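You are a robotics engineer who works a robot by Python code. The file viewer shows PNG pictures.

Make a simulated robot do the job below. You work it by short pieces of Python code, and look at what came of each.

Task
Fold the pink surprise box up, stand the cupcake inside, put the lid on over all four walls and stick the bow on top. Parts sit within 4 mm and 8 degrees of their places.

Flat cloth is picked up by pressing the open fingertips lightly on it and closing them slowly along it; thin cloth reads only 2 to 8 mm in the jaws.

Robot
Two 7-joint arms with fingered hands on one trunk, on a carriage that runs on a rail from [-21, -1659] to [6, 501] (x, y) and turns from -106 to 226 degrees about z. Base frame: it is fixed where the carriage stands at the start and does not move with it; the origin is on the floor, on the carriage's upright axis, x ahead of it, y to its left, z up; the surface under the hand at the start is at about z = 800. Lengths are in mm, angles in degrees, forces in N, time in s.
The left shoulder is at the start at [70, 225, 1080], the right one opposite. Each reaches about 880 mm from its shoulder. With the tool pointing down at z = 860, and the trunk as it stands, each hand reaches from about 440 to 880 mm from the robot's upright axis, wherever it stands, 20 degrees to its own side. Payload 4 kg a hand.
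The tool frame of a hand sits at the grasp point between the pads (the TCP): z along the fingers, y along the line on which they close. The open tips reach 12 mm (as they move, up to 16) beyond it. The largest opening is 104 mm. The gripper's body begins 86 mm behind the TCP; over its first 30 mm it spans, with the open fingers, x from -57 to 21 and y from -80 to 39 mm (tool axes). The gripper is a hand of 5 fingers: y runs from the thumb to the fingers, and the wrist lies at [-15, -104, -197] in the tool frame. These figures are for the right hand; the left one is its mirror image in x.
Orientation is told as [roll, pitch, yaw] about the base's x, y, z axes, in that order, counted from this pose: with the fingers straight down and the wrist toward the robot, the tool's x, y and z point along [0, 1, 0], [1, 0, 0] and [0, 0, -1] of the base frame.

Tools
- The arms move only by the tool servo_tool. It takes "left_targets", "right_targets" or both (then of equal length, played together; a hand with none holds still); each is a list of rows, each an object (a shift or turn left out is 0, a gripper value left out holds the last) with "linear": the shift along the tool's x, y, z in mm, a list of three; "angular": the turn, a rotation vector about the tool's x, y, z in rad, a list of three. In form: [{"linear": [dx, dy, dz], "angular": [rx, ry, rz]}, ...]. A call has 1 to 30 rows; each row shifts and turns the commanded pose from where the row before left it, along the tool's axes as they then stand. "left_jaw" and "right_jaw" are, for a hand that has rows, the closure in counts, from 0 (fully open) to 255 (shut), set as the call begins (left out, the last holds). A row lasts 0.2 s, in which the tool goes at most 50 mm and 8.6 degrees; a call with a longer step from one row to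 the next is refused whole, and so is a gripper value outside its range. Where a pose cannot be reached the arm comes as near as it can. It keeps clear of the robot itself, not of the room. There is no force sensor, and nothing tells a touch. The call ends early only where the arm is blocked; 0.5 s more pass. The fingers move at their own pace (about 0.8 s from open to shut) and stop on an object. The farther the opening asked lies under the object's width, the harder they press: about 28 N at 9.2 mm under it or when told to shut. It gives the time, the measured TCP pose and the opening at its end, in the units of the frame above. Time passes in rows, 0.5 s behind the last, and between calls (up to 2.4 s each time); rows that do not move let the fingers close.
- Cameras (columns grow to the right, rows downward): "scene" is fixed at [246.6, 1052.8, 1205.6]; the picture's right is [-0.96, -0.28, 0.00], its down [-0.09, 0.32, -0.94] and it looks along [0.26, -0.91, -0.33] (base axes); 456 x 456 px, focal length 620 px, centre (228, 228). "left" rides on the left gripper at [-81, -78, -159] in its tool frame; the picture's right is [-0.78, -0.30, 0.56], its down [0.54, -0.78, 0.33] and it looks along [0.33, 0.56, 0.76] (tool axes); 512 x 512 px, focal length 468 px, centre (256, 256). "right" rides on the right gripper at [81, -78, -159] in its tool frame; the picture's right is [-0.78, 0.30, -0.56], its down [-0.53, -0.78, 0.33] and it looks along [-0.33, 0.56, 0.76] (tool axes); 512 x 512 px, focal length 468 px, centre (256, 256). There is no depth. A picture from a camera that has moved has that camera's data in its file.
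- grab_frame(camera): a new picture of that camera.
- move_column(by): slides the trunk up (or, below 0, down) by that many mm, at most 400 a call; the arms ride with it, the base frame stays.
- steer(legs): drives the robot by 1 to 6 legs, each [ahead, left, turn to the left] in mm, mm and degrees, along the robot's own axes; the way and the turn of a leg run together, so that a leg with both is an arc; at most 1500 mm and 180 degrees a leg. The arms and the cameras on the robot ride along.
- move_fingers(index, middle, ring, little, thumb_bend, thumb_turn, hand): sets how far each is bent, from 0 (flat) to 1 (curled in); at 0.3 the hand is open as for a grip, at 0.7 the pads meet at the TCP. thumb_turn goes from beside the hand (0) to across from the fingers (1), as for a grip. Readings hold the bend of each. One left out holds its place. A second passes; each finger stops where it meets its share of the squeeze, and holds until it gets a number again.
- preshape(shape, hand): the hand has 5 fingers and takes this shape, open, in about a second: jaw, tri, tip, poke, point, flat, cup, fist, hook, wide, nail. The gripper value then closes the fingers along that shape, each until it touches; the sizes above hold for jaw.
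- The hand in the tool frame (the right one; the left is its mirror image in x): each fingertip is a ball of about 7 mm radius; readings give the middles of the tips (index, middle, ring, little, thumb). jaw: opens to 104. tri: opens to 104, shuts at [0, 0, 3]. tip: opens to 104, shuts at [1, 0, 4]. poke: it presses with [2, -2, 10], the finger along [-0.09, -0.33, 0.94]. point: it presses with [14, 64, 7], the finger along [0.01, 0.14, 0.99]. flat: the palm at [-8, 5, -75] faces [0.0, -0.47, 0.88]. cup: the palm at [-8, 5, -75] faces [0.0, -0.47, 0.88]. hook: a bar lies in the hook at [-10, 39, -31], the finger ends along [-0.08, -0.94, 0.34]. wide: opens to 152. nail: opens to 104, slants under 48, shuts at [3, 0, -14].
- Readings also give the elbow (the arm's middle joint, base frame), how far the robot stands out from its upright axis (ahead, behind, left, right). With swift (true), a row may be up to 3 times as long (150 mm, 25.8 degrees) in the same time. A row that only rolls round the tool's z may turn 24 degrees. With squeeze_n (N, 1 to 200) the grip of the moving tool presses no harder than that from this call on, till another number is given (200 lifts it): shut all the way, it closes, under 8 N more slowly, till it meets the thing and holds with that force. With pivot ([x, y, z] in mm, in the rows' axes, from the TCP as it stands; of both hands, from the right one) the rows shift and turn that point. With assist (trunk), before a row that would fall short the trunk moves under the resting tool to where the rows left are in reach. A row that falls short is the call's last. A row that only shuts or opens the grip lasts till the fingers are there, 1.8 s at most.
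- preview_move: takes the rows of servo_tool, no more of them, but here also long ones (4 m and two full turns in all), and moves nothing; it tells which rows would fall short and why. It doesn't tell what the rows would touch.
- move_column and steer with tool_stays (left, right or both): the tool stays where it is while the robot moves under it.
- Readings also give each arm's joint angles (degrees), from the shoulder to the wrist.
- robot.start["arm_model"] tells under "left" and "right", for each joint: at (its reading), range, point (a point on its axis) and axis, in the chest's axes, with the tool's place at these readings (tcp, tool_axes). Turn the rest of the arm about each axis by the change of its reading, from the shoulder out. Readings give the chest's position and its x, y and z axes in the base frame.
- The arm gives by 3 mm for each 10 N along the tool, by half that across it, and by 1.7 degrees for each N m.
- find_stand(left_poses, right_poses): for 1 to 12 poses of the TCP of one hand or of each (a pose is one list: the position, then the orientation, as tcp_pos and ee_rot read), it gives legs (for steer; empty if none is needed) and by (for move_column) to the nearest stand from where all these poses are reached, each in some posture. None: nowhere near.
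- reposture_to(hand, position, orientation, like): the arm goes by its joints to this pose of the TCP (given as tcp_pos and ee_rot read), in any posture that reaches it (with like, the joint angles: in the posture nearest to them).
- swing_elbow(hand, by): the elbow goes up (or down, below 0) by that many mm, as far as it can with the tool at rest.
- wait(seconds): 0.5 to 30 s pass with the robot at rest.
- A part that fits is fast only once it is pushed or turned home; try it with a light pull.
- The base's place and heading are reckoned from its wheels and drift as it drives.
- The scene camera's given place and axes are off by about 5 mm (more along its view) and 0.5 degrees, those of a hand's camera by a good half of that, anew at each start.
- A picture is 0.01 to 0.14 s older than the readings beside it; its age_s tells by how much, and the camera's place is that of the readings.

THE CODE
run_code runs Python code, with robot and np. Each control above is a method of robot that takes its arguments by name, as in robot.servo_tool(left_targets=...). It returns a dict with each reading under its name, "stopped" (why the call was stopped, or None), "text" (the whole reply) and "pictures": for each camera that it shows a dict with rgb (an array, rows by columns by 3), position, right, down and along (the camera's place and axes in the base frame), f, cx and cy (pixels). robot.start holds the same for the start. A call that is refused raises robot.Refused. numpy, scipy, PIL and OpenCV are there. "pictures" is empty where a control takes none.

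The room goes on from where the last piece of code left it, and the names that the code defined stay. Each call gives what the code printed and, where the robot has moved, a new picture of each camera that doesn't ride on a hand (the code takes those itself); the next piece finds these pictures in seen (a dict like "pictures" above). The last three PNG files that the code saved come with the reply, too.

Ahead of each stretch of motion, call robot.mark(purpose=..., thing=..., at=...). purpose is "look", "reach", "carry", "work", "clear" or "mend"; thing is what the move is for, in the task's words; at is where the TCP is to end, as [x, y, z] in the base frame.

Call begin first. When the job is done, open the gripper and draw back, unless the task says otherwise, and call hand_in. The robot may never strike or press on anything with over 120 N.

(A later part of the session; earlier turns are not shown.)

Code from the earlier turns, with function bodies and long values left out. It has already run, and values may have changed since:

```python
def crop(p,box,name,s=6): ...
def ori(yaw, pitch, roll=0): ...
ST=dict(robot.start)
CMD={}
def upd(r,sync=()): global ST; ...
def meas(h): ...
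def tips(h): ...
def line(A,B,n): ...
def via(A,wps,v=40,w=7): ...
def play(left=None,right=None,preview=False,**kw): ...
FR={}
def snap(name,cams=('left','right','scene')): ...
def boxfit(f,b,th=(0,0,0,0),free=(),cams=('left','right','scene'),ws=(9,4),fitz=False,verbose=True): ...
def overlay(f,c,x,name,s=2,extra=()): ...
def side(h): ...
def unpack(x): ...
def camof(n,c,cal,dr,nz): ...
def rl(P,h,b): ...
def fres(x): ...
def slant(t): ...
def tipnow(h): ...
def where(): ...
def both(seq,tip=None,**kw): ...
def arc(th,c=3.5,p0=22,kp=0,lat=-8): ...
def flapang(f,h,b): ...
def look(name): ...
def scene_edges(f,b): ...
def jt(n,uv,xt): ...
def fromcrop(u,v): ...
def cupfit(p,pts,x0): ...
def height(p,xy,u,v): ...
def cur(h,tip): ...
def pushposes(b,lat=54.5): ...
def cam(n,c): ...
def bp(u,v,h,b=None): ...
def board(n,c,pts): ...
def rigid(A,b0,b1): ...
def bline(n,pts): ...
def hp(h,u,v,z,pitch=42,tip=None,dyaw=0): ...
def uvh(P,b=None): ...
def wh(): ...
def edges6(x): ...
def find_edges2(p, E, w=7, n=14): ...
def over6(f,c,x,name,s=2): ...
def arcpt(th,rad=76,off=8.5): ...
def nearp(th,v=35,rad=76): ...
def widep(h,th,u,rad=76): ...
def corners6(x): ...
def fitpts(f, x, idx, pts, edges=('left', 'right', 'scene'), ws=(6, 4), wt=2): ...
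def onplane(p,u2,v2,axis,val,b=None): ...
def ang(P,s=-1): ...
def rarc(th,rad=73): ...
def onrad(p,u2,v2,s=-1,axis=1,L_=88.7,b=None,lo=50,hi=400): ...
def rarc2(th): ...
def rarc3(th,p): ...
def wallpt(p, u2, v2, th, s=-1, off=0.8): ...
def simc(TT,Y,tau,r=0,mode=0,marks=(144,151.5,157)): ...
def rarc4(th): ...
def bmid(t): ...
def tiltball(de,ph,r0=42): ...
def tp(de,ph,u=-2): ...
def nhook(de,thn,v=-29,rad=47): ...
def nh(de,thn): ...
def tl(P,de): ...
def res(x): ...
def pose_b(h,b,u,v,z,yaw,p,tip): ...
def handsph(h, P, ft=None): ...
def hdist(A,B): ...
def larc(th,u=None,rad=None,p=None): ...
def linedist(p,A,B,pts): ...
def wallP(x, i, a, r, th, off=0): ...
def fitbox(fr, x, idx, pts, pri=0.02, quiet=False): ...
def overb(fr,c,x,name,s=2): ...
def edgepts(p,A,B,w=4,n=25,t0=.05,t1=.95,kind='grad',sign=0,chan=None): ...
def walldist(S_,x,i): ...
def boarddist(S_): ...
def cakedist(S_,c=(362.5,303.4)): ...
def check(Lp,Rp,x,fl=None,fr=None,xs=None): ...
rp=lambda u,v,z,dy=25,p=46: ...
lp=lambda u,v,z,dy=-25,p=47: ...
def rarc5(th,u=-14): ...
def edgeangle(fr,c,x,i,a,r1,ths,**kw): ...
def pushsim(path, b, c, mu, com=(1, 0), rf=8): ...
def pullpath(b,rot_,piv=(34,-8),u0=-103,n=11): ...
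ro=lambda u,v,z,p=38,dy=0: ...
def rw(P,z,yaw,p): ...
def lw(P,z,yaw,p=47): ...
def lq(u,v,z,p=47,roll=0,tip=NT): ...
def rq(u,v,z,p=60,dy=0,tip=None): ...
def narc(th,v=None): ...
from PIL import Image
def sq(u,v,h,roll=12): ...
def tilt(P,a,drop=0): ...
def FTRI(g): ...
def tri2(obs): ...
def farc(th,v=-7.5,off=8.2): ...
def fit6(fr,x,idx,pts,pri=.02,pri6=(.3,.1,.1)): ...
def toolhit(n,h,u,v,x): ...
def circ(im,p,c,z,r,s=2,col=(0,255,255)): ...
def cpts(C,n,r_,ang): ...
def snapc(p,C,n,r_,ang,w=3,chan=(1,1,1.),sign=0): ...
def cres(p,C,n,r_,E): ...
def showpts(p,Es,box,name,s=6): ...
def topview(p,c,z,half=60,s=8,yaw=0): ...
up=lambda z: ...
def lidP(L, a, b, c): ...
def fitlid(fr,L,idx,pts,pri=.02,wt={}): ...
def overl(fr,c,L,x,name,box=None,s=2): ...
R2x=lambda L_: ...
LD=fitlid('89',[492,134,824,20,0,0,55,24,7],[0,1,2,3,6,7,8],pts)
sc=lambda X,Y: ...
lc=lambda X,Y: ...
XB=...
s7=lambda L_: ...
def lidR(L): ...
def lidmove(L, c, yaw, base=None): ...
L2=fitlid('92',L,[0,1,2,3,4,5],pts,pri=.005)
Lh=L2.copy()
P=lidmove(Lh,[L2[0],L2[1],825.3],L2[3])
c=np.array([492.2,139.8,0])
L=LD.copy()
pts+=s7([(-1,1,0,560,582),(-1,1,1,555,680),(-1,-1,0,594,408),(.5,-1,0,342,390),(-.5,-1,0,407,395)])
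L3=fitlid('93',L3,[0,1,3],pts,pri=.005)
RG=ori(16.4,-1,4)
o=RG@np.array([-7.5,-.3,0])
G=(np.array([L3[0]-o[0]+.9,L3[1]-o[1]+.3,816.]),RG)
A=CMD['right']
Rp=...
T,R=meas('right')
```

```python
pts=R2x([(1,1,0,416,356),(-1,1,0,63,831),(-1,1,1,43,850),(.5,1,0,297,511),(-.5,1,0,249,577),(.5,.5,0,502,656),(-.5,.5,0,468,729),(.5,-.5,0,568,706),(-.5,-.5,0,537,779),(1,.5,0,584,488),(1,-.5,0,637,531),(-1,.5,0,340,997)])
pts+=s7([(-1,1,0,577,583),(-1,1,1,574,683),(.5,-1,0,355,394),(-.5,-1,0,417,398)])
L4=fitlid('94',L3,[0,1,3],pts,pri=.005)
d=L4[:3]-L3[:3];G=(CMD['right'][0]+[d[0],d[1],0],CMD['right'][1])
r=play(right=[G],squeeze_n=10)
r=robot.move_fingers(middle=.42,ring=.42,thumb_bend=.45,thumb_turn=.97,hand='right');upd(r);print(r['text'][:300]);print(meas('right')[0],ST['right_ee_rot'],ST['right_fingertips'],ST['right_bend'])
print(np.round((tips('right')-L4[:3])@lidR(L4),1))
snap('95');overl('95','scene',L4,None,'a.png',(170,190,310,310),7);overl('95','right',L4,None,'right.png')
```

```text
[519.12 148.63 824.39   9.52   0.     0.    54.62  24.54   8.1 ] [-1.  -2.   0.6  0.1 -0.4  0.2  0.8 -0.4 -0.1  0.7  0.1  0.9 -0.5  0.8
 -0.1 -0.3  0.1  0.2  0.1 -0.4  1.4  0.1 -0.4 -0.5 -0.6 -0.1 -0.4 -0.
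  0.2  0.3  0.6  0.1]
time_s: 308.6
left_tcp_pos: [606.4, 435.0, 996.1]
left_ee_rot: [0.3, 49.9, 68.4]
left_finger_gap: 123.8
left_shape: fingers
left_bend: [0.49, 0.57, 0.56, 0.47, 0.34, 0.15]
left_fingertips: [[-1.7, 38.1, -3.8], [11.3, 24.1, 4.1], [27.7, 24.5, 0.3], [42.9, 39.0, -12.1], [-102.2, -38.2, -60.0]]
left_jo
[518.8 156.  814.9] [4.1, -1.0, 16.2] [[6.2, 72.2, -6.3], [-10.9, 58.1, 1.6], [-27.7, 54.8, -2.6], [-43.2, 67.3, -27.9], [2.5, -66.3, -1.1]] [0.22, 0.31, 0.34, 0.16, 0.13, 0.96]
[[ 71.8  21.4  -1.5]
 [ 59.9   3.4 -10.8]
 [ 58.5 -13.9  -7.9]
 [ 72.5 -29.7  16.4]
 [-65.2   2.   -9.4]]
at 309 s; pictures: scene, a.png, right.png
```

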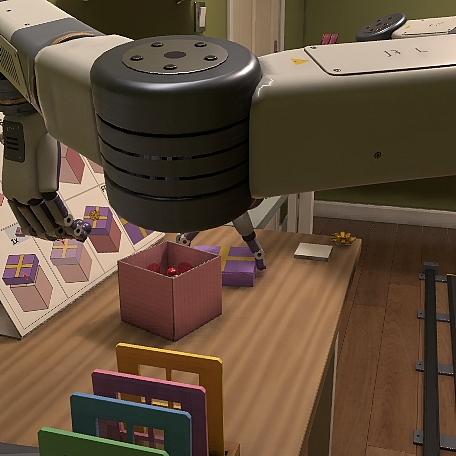

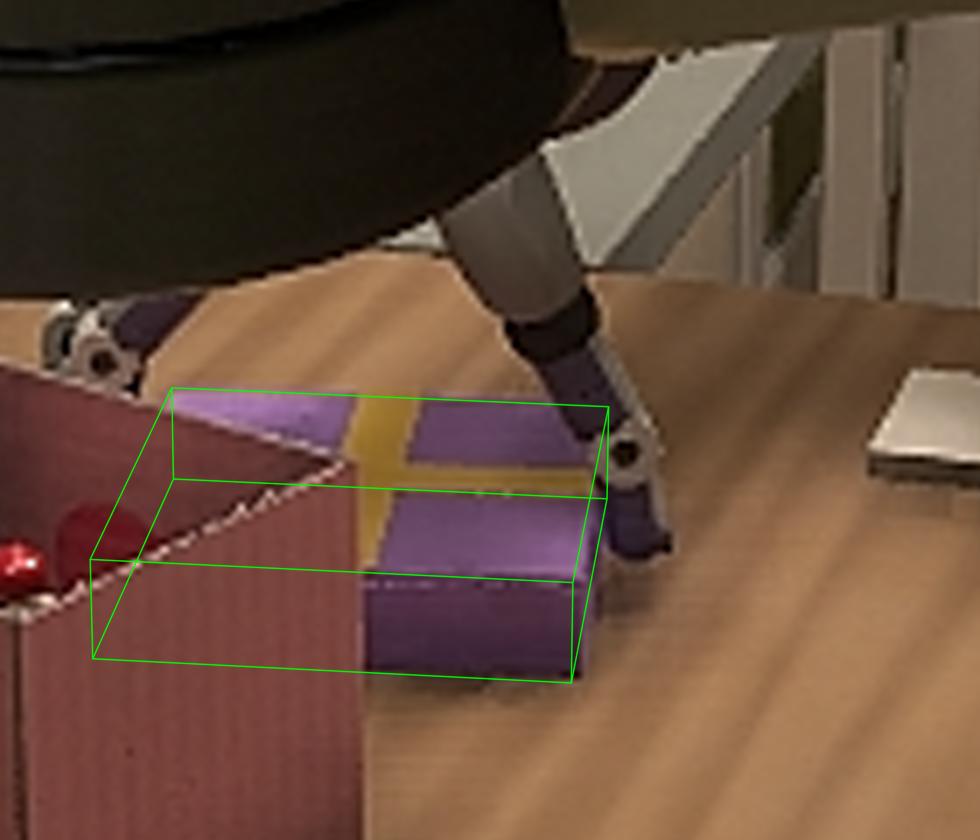

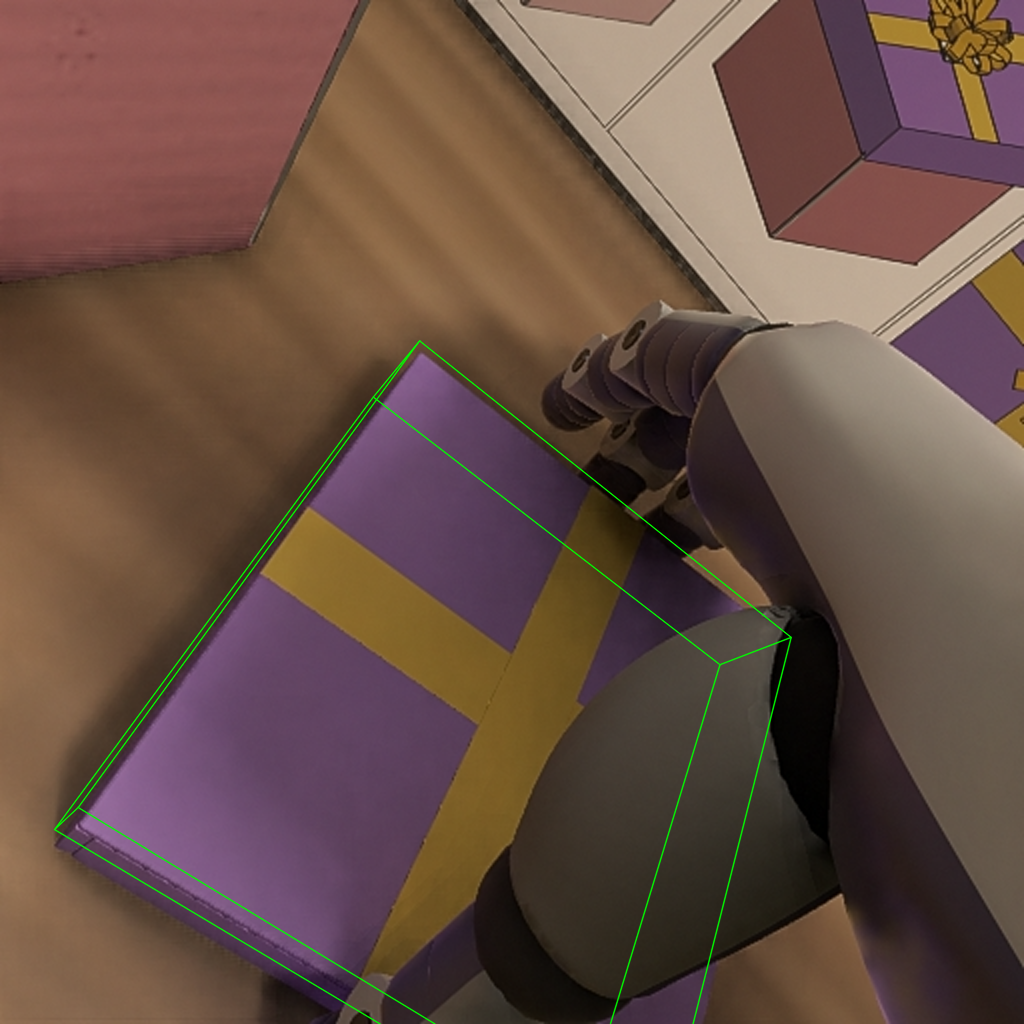

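```python
A=CMD['right']
robot.mark(purpose="carry",thing="lid",at=[float(XB[0]),float(XB[1]),915.])
r=play(right=[A]*4+[(A[0]+[0,0,z],A[1]) for z in(3,7,12)]);T,R=meas('right');print(T,ST['right_ee_rot'],ST['right_fingertips'],ST['right_bend'])
snap('96');L=L4.copy();L[2]+=12;overl('96','scene',L,None,'a.png',(170,190,310,310),7);overl('96','right',L,None,'right.png')
```

```text
[517.9 155.4 825.9] [4.1, -1.0, 16.2] [[6.2, 72.2, -6.3], [-10.9, 58.1, 1.6], [-27.3, 51.7, -0.9], [-43.2, 67.3, -27.9], [2.4, -67.7, -1.1]] [0.22, 0.31, 0.36, 0.16, 0.13, 0.96]
at 311 s; pictures: scene, a.png, right.png
```

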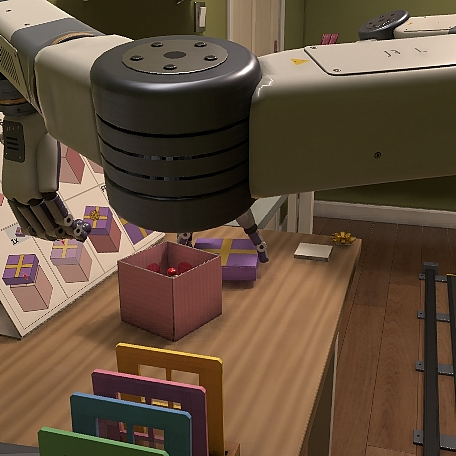

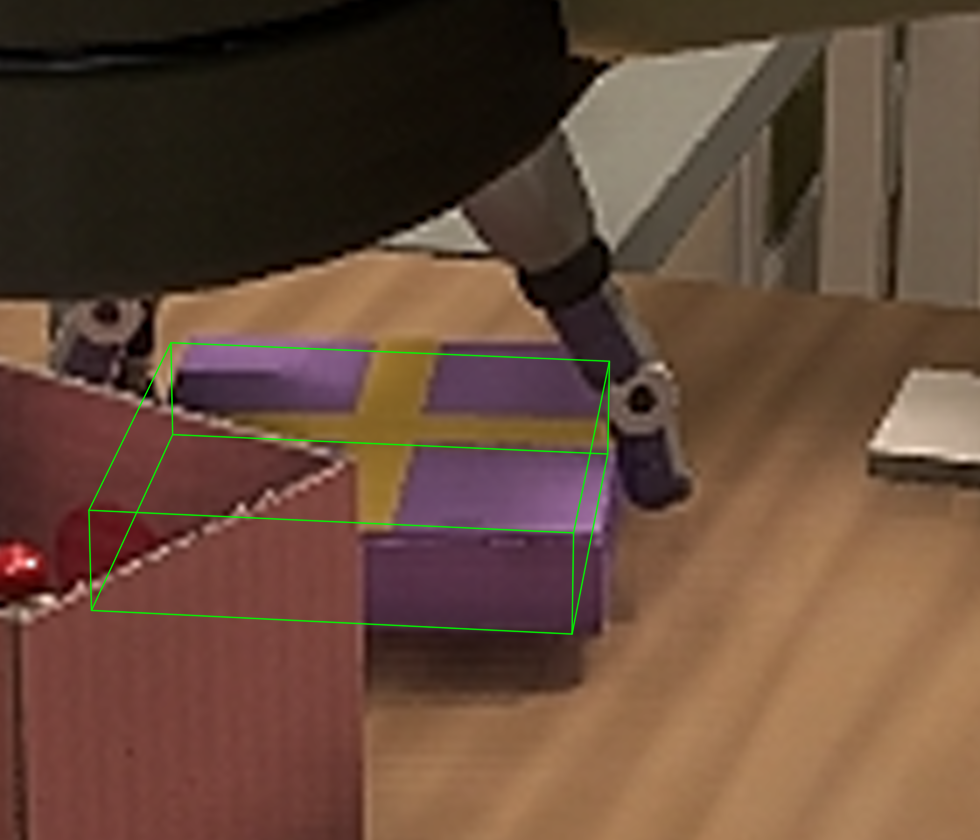

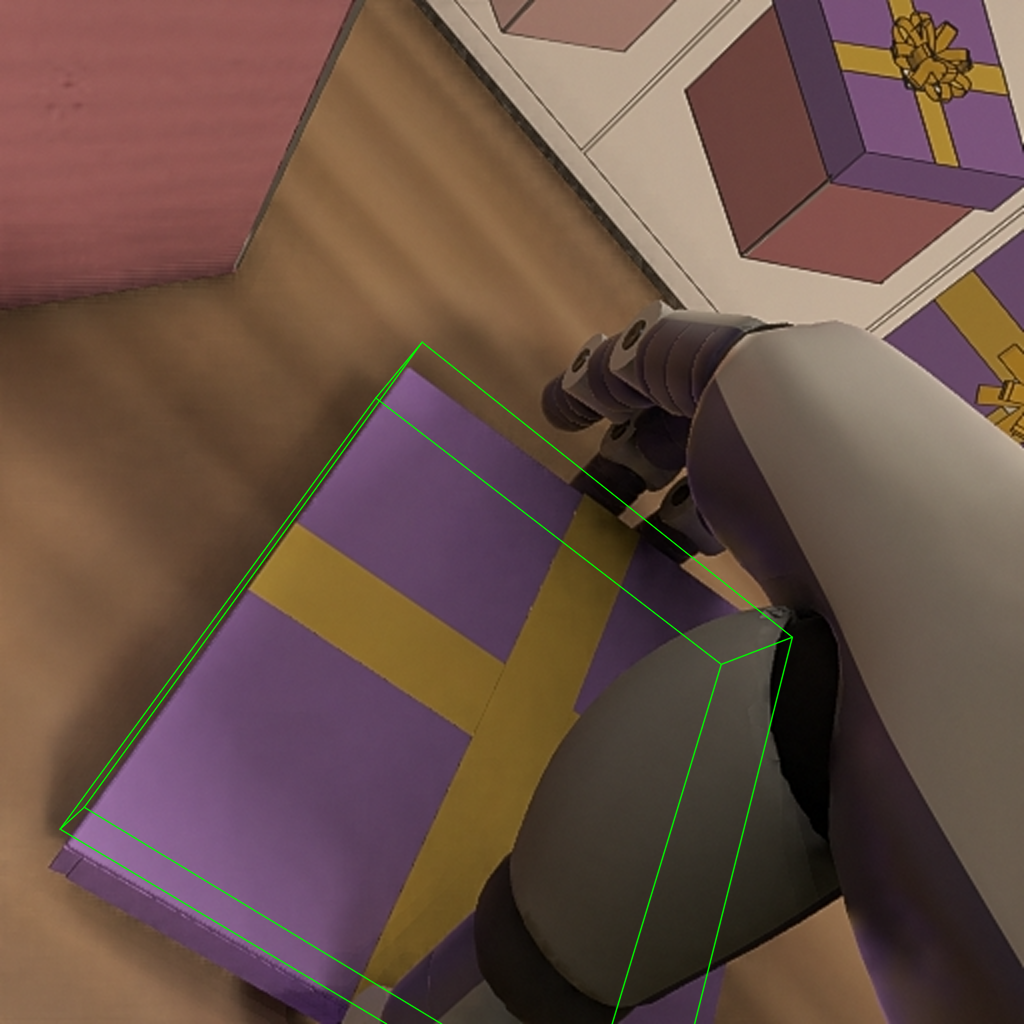

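```python
pts=R2x([(1,1,0,409,367),(-1,1,0,66,846),(-1,1,1,49,867),(.5,1,0,296,522),(-.5,1,0,248,589),(.5,.5,0,505,664),(-.5,.5,0,472,737),(.5,-.5,0,574,712),(1,.5,0,582,493)])
pts+=s7([(-1,1,0,605,541),(-1,1,1,603,633),(.5,-1,0,374,339),(-.5,-1,0,439,341),(1,-1,0,189,338)])
L5=fitlid('96',L,[0,1,2,3,4,5],pts,pri=.005)
print([np.round(lidP(L5,a,b,1),1).tolist() for a,b in((1,1),(1,-1),(-1,-1),(-1,1))])
print(np.round((tips('right')-L5[:3])@lidR(L5),1))
crop(cam('96','right'),(270,190,380,300),'a.png',8)
im=np.array(Image.open('a.png'));Image.fromarray(np.clip(im*2.2,0,255).astype(np.uint8)).save('a.png')
overl('96','left',L5,None,'left.png',(400,340,512,512),6)
```

```text
[514.54 147.05 837.31   9.77  -2.57   1.18  54.62  24.54   8.1 ] [-0.2 -0.9  0.4 -0.8 -0.2  0.7  0.2  0.3 -0.1  0.8 -0.1  0.2 -0.5  0.3
 -0.7 -0.7  0.7  0.4 -1.2 -1.  -0.8 -0.   0.1 -0.1  0.1 -0.2  0.  -0.5]
[[558.8, 208.9, 809.2], [577.3, 101.4, 814.1], [469.7, 82.9, 816.4], [451.1, 190.4, 811.5]]
[[ 75.7  21.5  -0.9]
 [ 63.9   4.  -11.3]
 [ 59.4 -13.2 -10.9]
 [ 75.9 -30.3  14.7]
 [-62.6   2.9 -12.5]]
at 311 s; pictures: a.png, left.png
```

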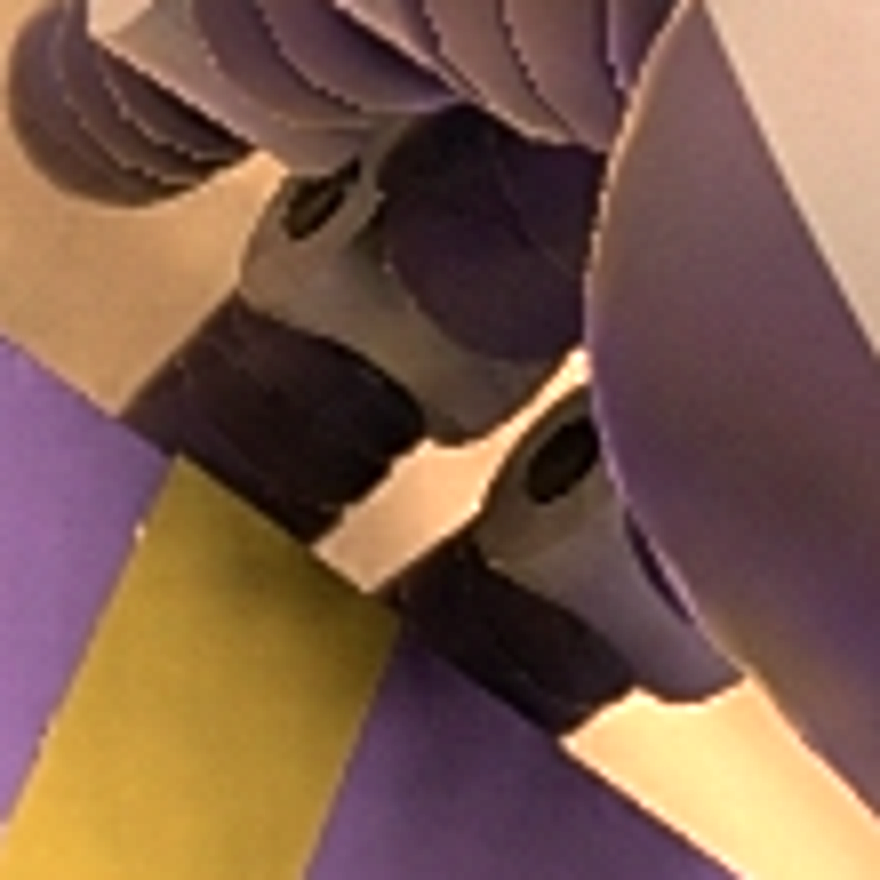

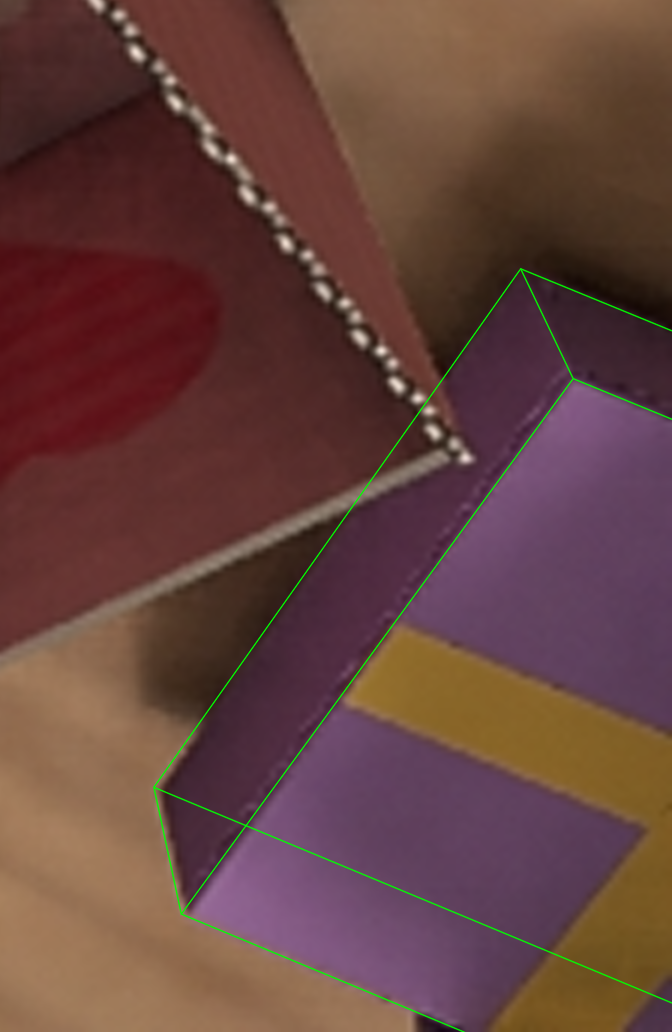

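```python
r=robot.move_fingers(middle=.38,thumb_bend=.45,hand='right');upd(r);print(meas('right')[0],ST['right_ee_rot'],ST['right_fingertips'],ST['right_bend'])
A=CMD['right']
r=play(right=[(A[0]+[0,0,z],A[1]) for z in(2,4,6,8)]);print(meas('right')[0],ST['right_ee_rot'],ST['right_fingertips'],ST['right_bend'])
snap('97');L=L5.copy();L[2]+=8;overl('97','scene',L,None,'a.png',(170,190,310,310),7);overl('97','right',L,None,'right.png')
```

```text
[517.9 155.3 825.6] [4.1, -0.9, 16.2] [[6.2, 72.2, -6.3], [-10.5, 56.9, 3.3], [-27.1, 54.1, -1.0], [-43.0, 65.5, -26.1], [-1.7, -67.2, -1.9]] [0.22, 0.33, 0.35, 0.17, 0.17, 0.98]
[517.4 156.5 837.6] [4.1, -1.0, 16.2] [[6.2, 72.2, -6.3], [-10.9, 54.4, 2.9], [-27.2, 52.8, -1.1], [-42.3, 66.8, -26.4], [-1.2, -66.7, -1.4]] [0.22, 0.33, 0.35, 0.16, 0.16, 0.98]
at 313 s; pictures: scene, a.png, right.png
```

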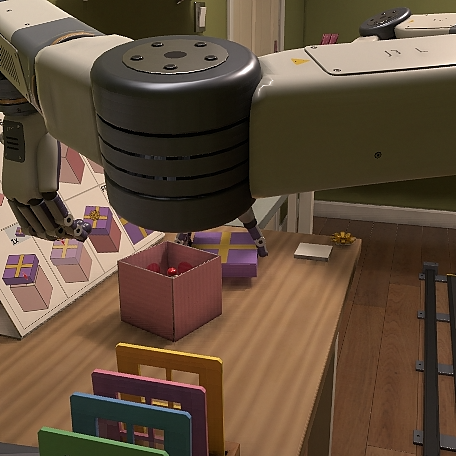

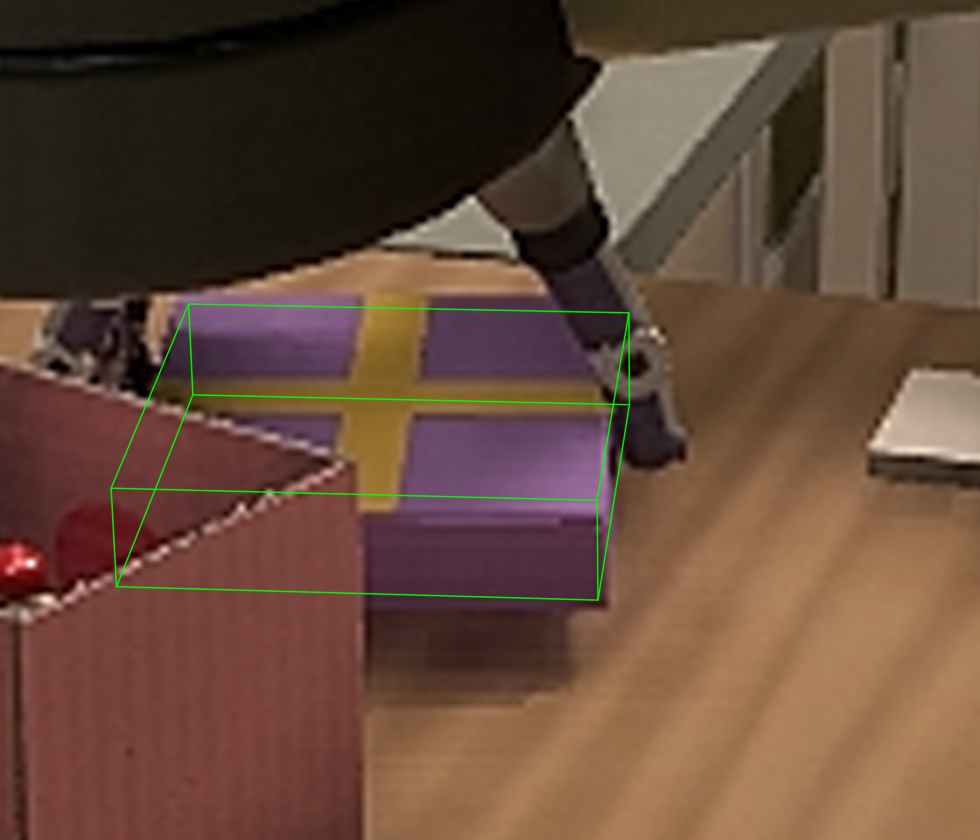

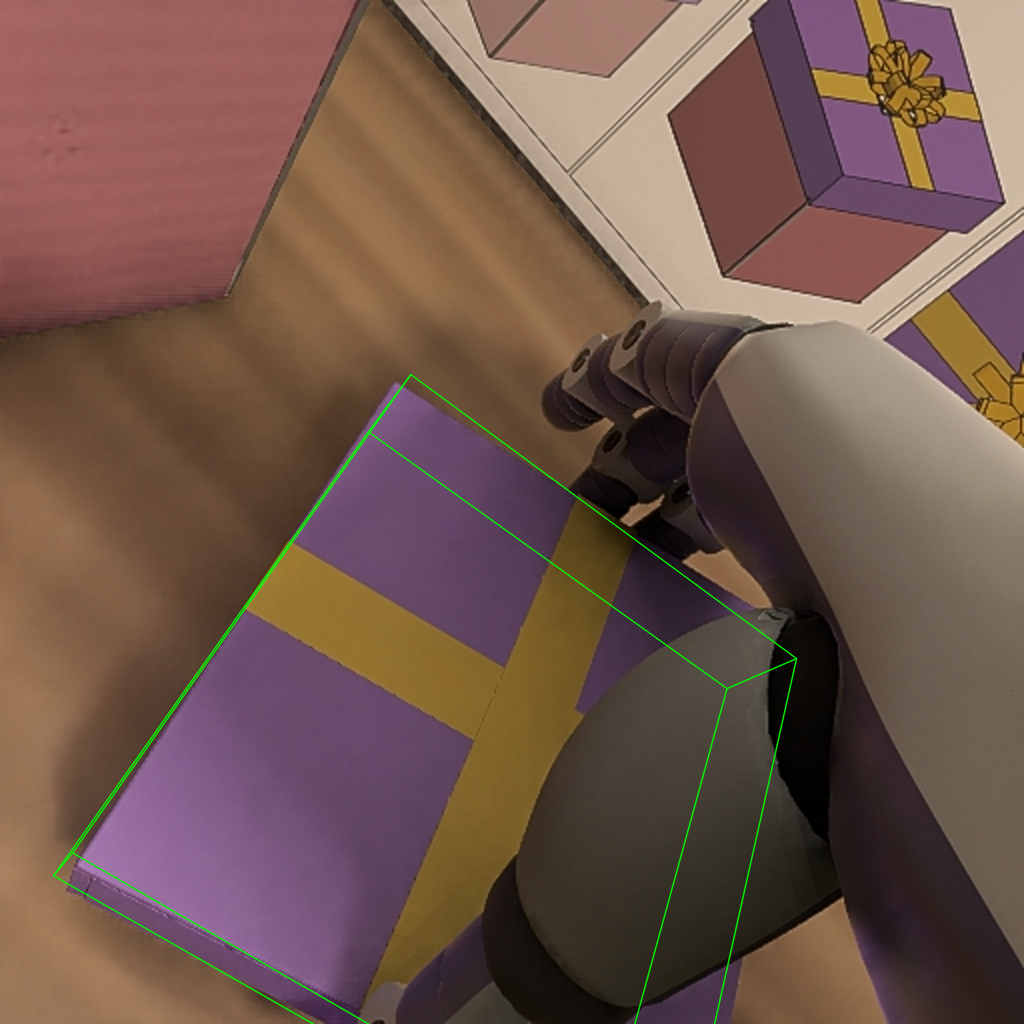

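```python
pts=R2x([(1,1,0,398,383),(-1,1,0,79,866),(-1,1,1,66,891),(.5,1,0,291,542),(-.5,1,0,246,609),(.5,.5,0,505,667),(-.5,.5,0,474,740),(.5,-.5,0,576,709),(1,.5,0,577,497),(1,-.5,0,634,534)])
pts+=s7([(-1,1,0,611,519),(-1,1,1,608,609),(.5,-1,0,364,292),(-.5,-1,0,429,293),(1,-1,0,177,293),(-.5,1,0,398,512)])
L6=fitlid('97',L,[0,1,2,3,4,5],pts,pri=.005)
print([np.round(lidP(L6,a,b,1),1).tolist() for a,b in((1,1),(1,-1),(-1,-1),(-1,1))])
print(np.round((tips('right')-L6[:3])@lidR(L6),1))
T,R=meas('right');print(np.round(R.T@(L6[:3]-T),1),CMD['right'][0])
```

```text
[515.8  147.45 845.25  11.57  -6.46   1.82  54.62  24.54   8.1 ] [-1.3 -0.6 -0.3 -0.8  0.7  0.4 -0.1 -0.4 -0.2  0.4 -0.1  0.5  0.   0.7
 -0.3  0.5 -0.3 -0.3  1.3  0.3 -1.7 -1.2 -0.9 -0.4 -0.3  0.4 -0.2  0.2
 -0.3  0.3 -1.  -0.3]
[[558.1, 208.6, 813.0], [580.1, 102.3, 825.3], [473.1, 80.6, 828.8], [451.1, 186.9, 816.5]]
[[ 74.7  19.8   5. ]
 [ 58.8   3.4  -8.2]
 [ 58.5 -13.5  -7.3]
 [ 72.6 -31.9  15.6]
 [-62.7   2.8  -9.2]]
[-7.7 -3.9 -8.3] [518.19 156.19 836.  ]
at 313 s; pictures: none, as the robot has not moved
```

```python
P=lidmove(L6,[519,178,932],2)
A=CMD['right'];Pm=lidmove(L6,[516,150,880],9)
Rp=via(A,[Pm+(10,),P+(16,)],w=4)
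r=play(right=Rp);print(len(Rp),meas('right')[0],CMD['right'][0],ST['right_ee_rot'],ST['right_fingertips'],ST['right_bend'])
snap('98');L=L6.copy();L[:6]=[519,178,932,2,0,0];overl('98','scene',L,XB,'a.png',(100,170,300,345),5);overl('98','right',L,XB,'right.png')
Image.fromarray(np.abs(np.asarray(FR['98']['right']['rgb'],float)*.5+np.asarray(FR['97']['right']['rgb'],float)*.5).astype(np.uint8)).resize((1024,1024),Image.BICUBIC).save('b.png')
```

```text
8 [522.1 185.6 924.1] [523.05 187.21 923.85] [10.6, -3.5, 6.8] [[6.2, 72.2, -6.3], [-10.9, 54.4, 2.9], [-27.2, 52.8, -1.1], [-42.3, 66.8, -26.4], [-1.2, -66.7, -1.4]] [0.22, 0.33, 0.35, 0.16, 0.16, 0.98]
at 315 s; pictures: scene, a.png, right.png, b.png
```

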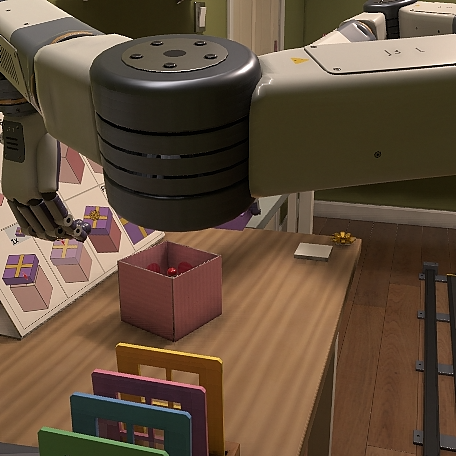

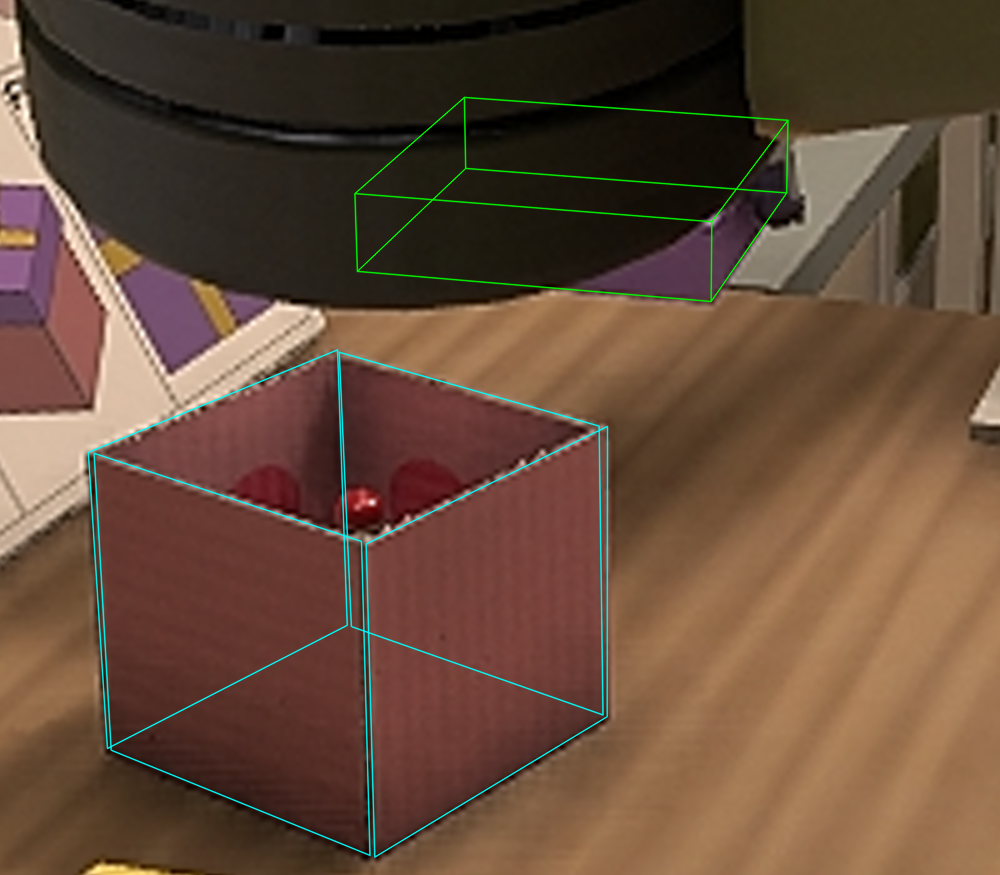

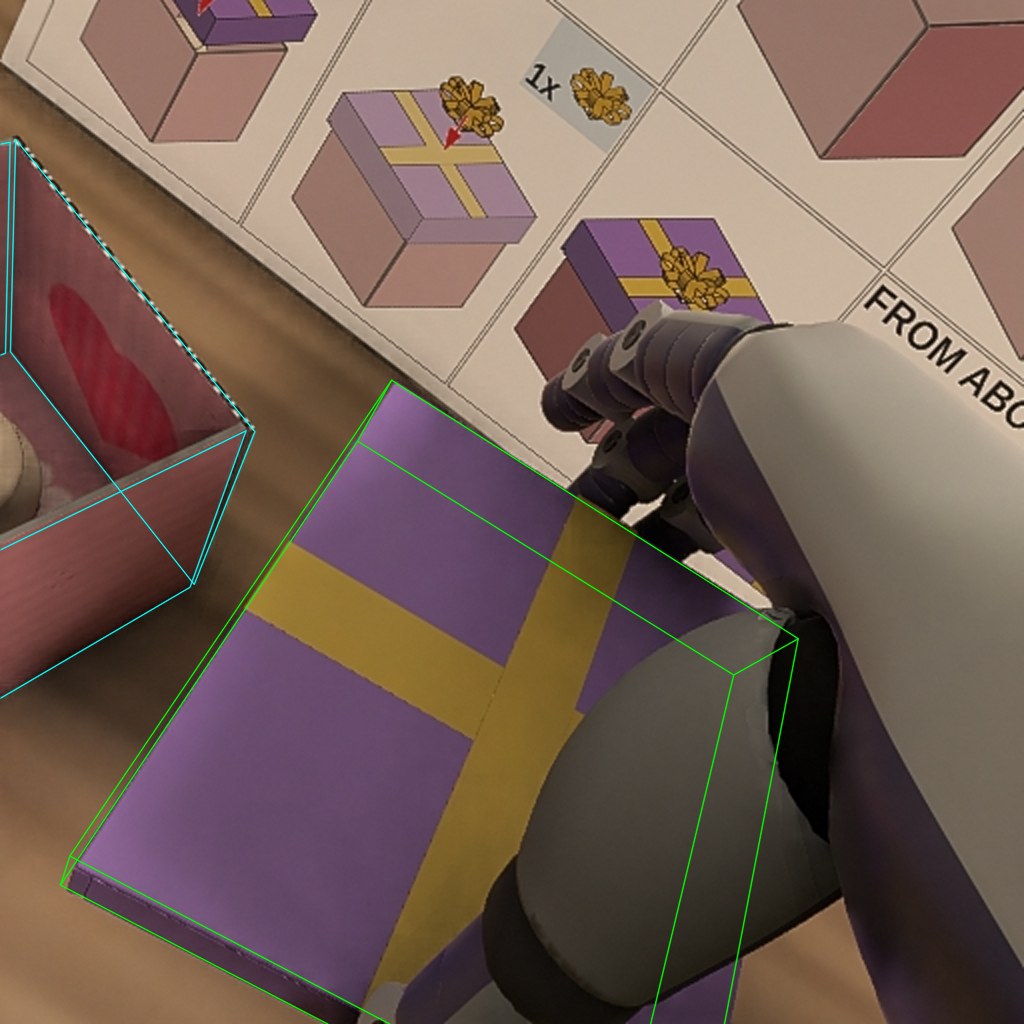

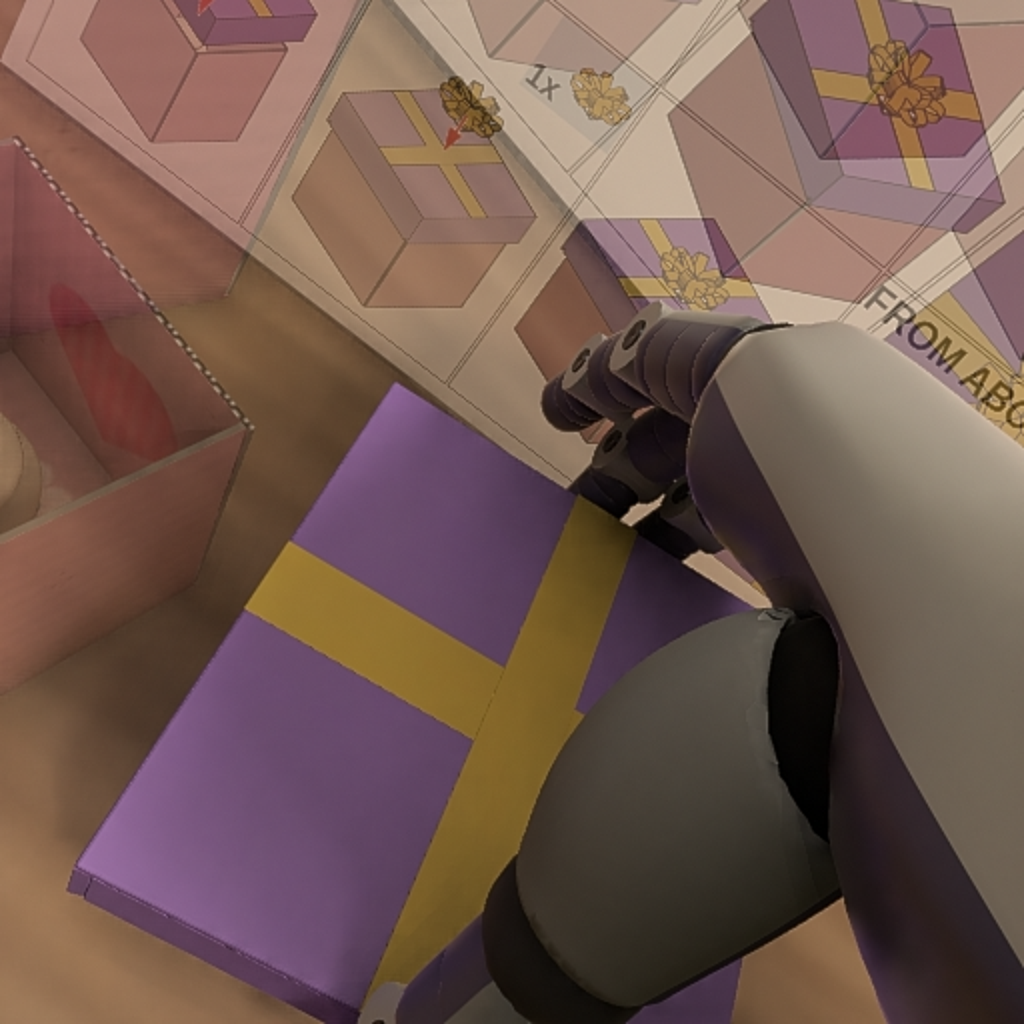

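```python
Lc=L.copy();YL=XB[2]-90
Pm=lidmove(Lc,[536,290,930],YL+3);P=lidmove(Lc,[XB[0],XB[1],920.5],YL)
Rp=via(CMD['right'],[Pm+(24,),lidmove(Lc,[XB[0]-.5,XB[1]-4,926],YL)+(15,),P+(5,)],w=5)
r=play(right=Rp);print(len(Rp),meas('right')[0],CMD['right'][0],ST['right_ee_rot'],ST['right_fingertips'],ST['right_bend'])
snap('99');L=L6.copy();L[:6]=[XB[0],XB[1],920.5,YL,0,0];overl('99','scene',L,XB,'a.png',(100,210,240,345),7);overl('99','right',L,XB,'right.png');overl('99','left',L,XB,'left.png',(250,280,512,512),4)
```

```text
9 [548.4 327.5 912.8] [547.69 328.52 912.35] [10.4, -3.4, -15.8] [[6.2, 72.2, -6.3], [-10.9, 54.4, 2.9], [-27.2, 52.8, -1.1], [-42.3, 66.8, -26.4], [-1.2, -66.7, -1.4]] [0.22, 0.33, 0.35, 0.16, 0.16, 0.98]
at 317 s; pictures: scene, a.png, right.png, left.png
```

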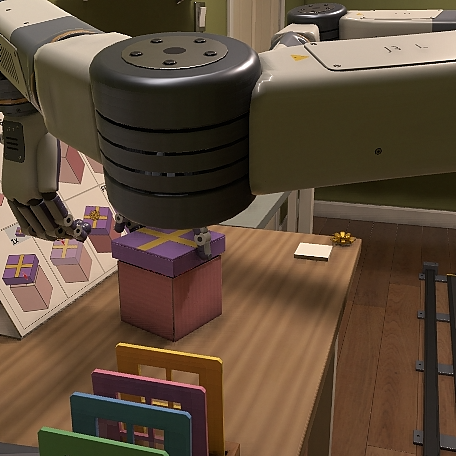

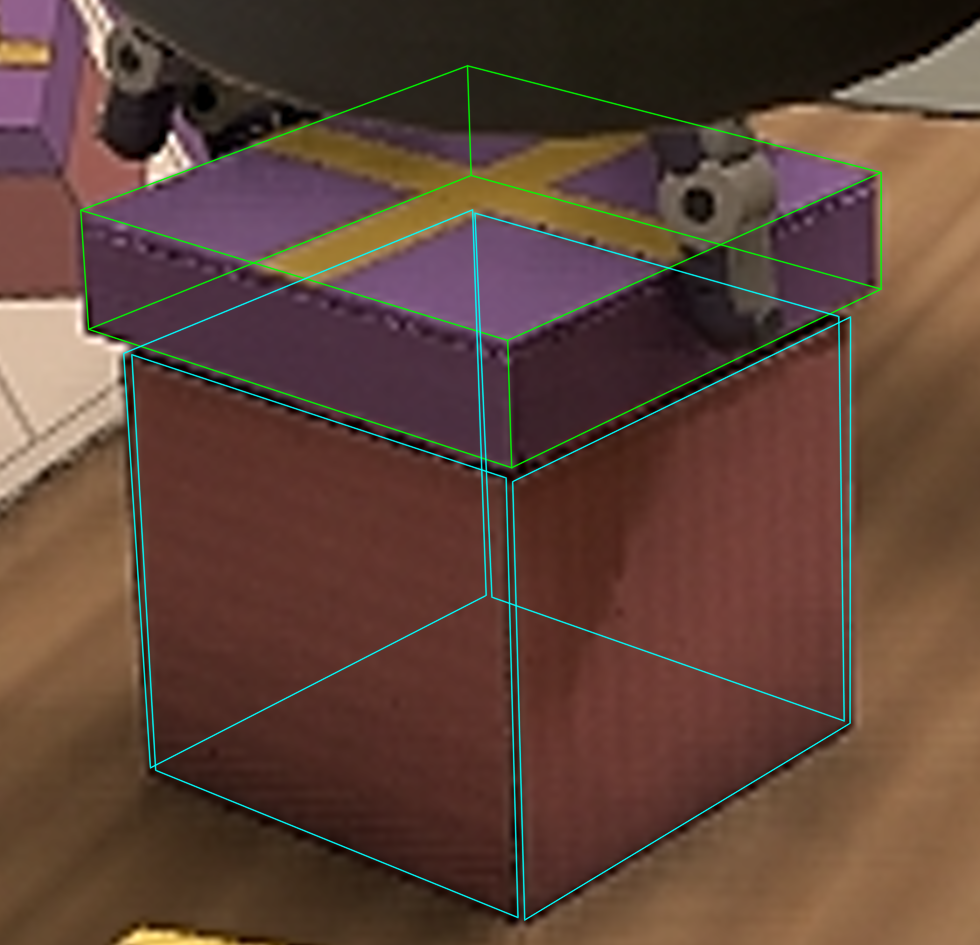

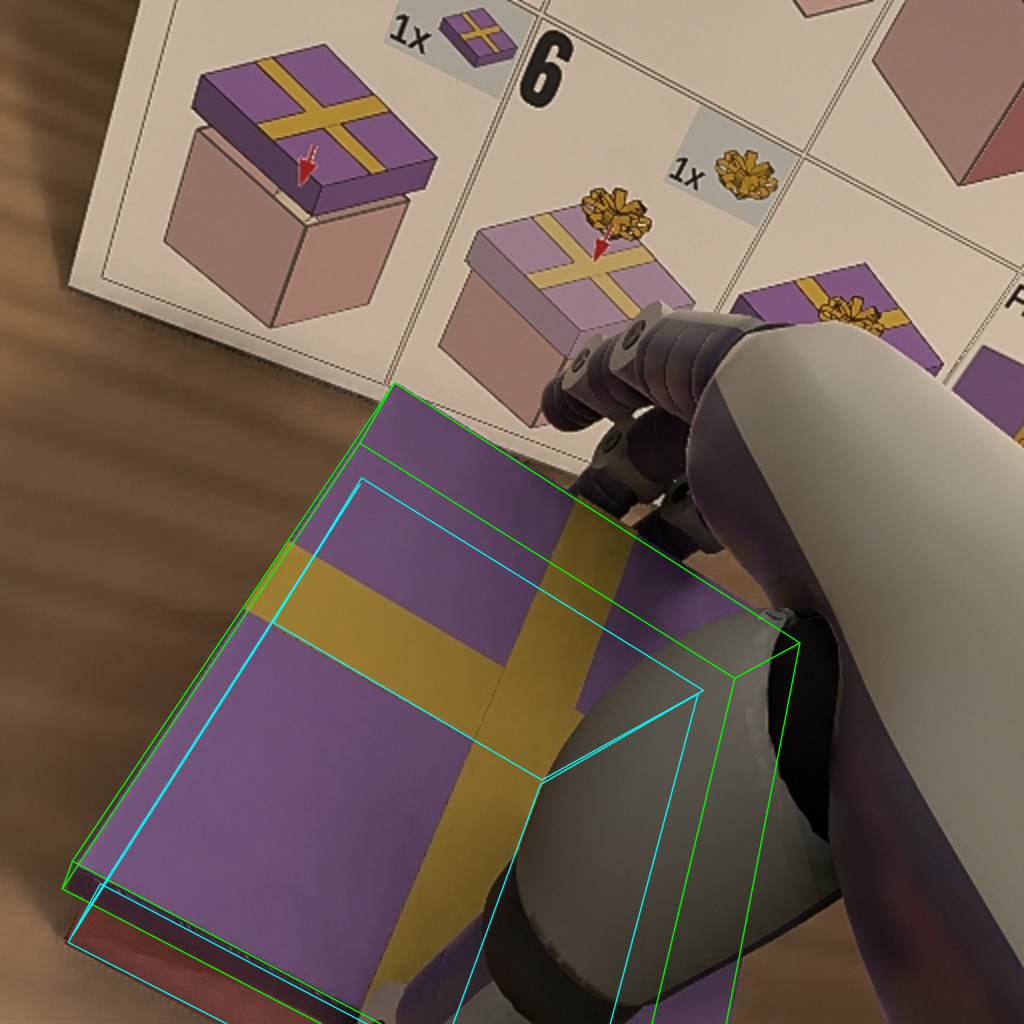

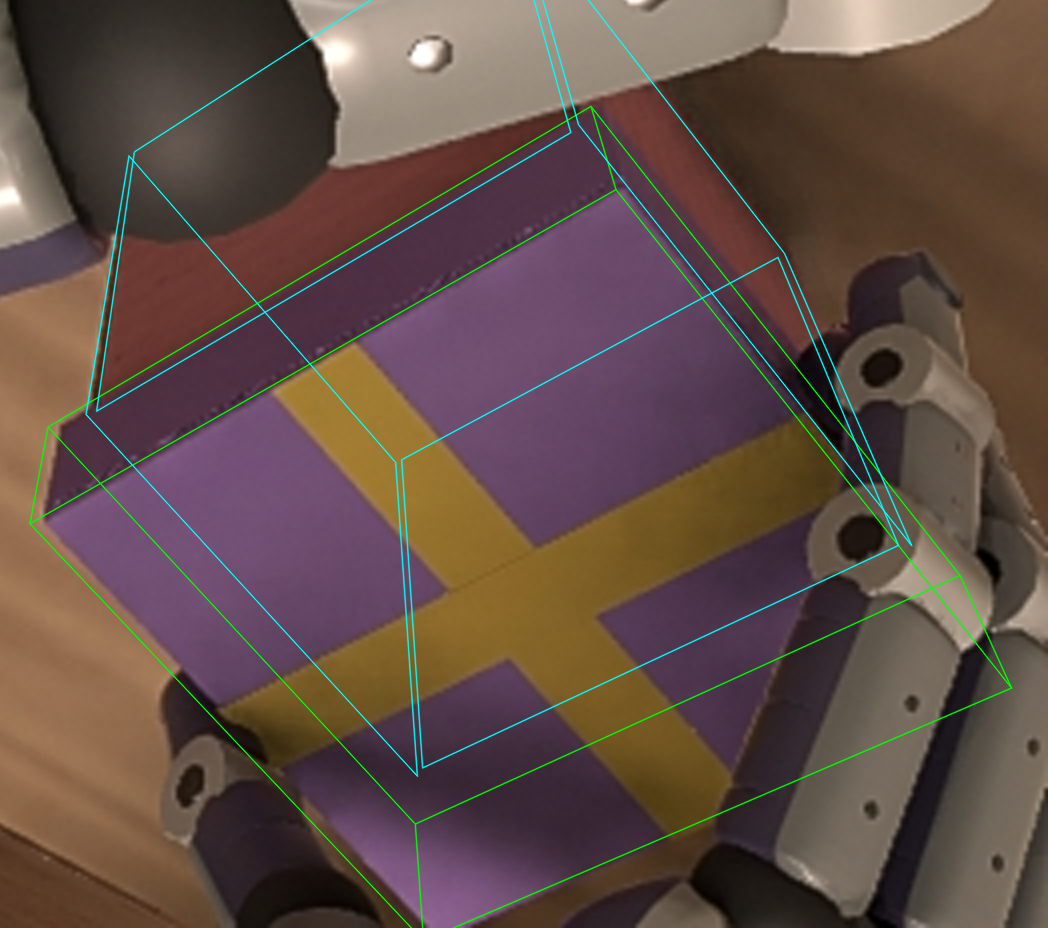

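```python
pr_=R2x([(1,1,0,398,383),(-1,1,0,79,866),(-1,1,1,66,891),(.5,1,0,291,542),(-.5,1,0,246,609),(.5,.5,0,505,667),(-.5,.5,0,474,740),(.5,-.5,0,576,709),(1,.5,0,577,497),(1,-.5,0,634,534)])
pl_=[('left',a,b,h,250+u/4,280+v/4) for a,b,h,u,v in[(1,1,0,621,188),(1,1,1,594,103),(-1,1,0,44,517),(-1,1,1,60,425),(.5,1,0,357,343),(-.5,1,0,273,392),(.5,.5,0,538,546),(-.5,.5,0,452,591),(.5,-.5,0,595,617),(-.5,-.5,0,509,660),(-1,.5,0,221,709)]]
ps_=[('scene',a,b,h,100+u/7,210+v/7) for a,b,h,u,v in[(1,1,0,80,212),(1,1,1,85,332),(-1,1,0,507,343),(-1,1,1,511,467),(-1,-1,0,882,173),(-1,-1,1,882,292)]]
La=fitlid('99',L,[0,1,2,3,4,5],pr_+pl_+ps_,pri=.005,wt={'scene':2,'right':.5})
Lb=fitlid('99',L,[0,1,2,3,4,5],pl_+ps_,pri=.005,wt={'scene':2})
Ll=fitlid('99',La,[0,1,3],pl_,pri=.005);Ls=fitlid('99',La,[0,1,3],ps_,pri=.005);Lr=fitlid('99',La,[0,1,3],pr_,pri=.005)
sc=lambda X,Y:((100+X/5)*2,(190+Y/5)*2);lc=lambda X,Y:((250+X/4)*2,(280+Y/4)*2)
bs=fitbox('89',XB,[0,1,2],[('scene',1,-50,'top',0,*sc(367,440)),('scene',1,-50,0,-.75,*sc(371,759)),('scene',1,50,'top',0,*sc(606,326)),('scene',1,50,0,-.75,*sc(610,619)),('scene',3,50,'top',0,*sc(88,354)),('scene',3,50,0,-.75,*sc(105,652)),('scene',3,-50,'top',0,*sc(335,254))])
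bl=fitbox('89',XB,[0,1,2],[('left',1,-50,'top',0,*lc(94,414)),('left',1,50,'top',0,*lc(421,772)),('left',3,-50,'top',0,*lc(910,550)),('left',3,50,'top',0,*lc(577,131)),('left',2,48.5,'top',0,*lc(897,546)),('left',2,-48.5,'top',0,*lc(422,763)),('left',0,48.5,'top',0,*lc(105,413)),('left',0,-48.5,'top',0,*lc(573,138))])
print('left cam moved',cam('99','left')['position']-cam('89','left')['position'])
print('lid-box: left',Ll[:2]-bl[:2],Ll[3]+90-bl[2],'scene',Ls[:2]-bs[:2],Ls[3]+90-bs[2])
crop(cam('99','right'),(10,410,170,512),'a.png',6);crop(cam('99','left'),(250,290,330,420),'b.png',6)
```

```text
[541.24 320.23 919.74 -20.28  -0.08  -0.23  54.62  24.54   8.1 ] [-0.1  0.1  1.4 -1.1  1.9 -0.6  0.7  0.   0.8  0.3  0.1  0.2  0.3  0.1
 -0.1  0.1  0.   0.   0.7  0.2  0.4 -0.2  1.   0.3 -1.   1.4 -0.5  0.3
 -0.4 -0.5 -0.9 -0.3 -1.1 -0.1 -1.2 -0.4 -0.6 -0.9 -0.7 -1.1 -1.2 -0.5
  0.  -0.1  0.8 -0.5  0.8 -0.2  0.7  0.7 -1.   0.  -1.  -0.8]
[541.29 319.89 919.61 -20.31  -0.07  -0.2   54.62  24.54   8.1 ] [ 1.  -0.1  1.5  0.4 -0.4  1.5  0.   0.4  0.2 -0.4 -0.3 -0.3 -0.6 -0.1
 -0.7 -0.3 -0.1 -0.9 -0.2 -1.1 -0.8 -0.4  0.2 -0.1  1.  -0.5  0.8 -0.2
  0.7  0.6 -0.9  0.  -1.  -0.8]
[541.42 319.85 919.74 -20.07  -0.08  -0.23  54.62  24.54   8.1 ] [ 0.7 -0.2  1.2  0.3 -0.4  1.9  0.1  0.7  0.  -0.2 -0.4 -0.1 -0.5 -0.
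 -0.6 -0.2  0.1 -0.9  0.  -1.  -0.5 -0.2]
[540.99 320.54 919.74 -20.64  -0.08  -0.23  54.62  24.54   8.1 ] [ 0.1 -0.1  0.5 -0.3  0.1  0.1  0.   0.5 -0.3  0.2 -0.4 -0.2]
[541.02 320.71 919.74 -20.27  -0.08  -0.23  54.62  24.54   8.1 ] [-1.4  0.3  0.7 -1.5  2.  -0.6 -0.   0.3  0.   0.9 -0.9  0.6 -0.7  0.6
 -1.3  0.4 -0.9  0.2  0.5  0.6]
[540.36 322.55  69.59  90.37  89.73  90.83  89.9   89.76] [-0.5  0.9  0.8 -0.  -0.3  0.1 -0.8 -0.3  0.2  0.2  0.2 -0.3  0.4 -0.5]
[540.29 321.52  69.22  90.37  89.73  90.83  89.9   89.76] [-0.5 -0.3  0.3  0.8 -0.3 -0.2  0.1 -0.5  0.1 -0.4 -0.1  0.7 -0.8  0.4
  0.9 -0.1]
left cam moved [-0.  -0.5 -0.4]
lid-box: left [ 1.12 -1.67] 0.713361020351627 scene [ 0.63 -2.01] -0.23645074915529563
at 317 s; pictures: a.png, b.png
```

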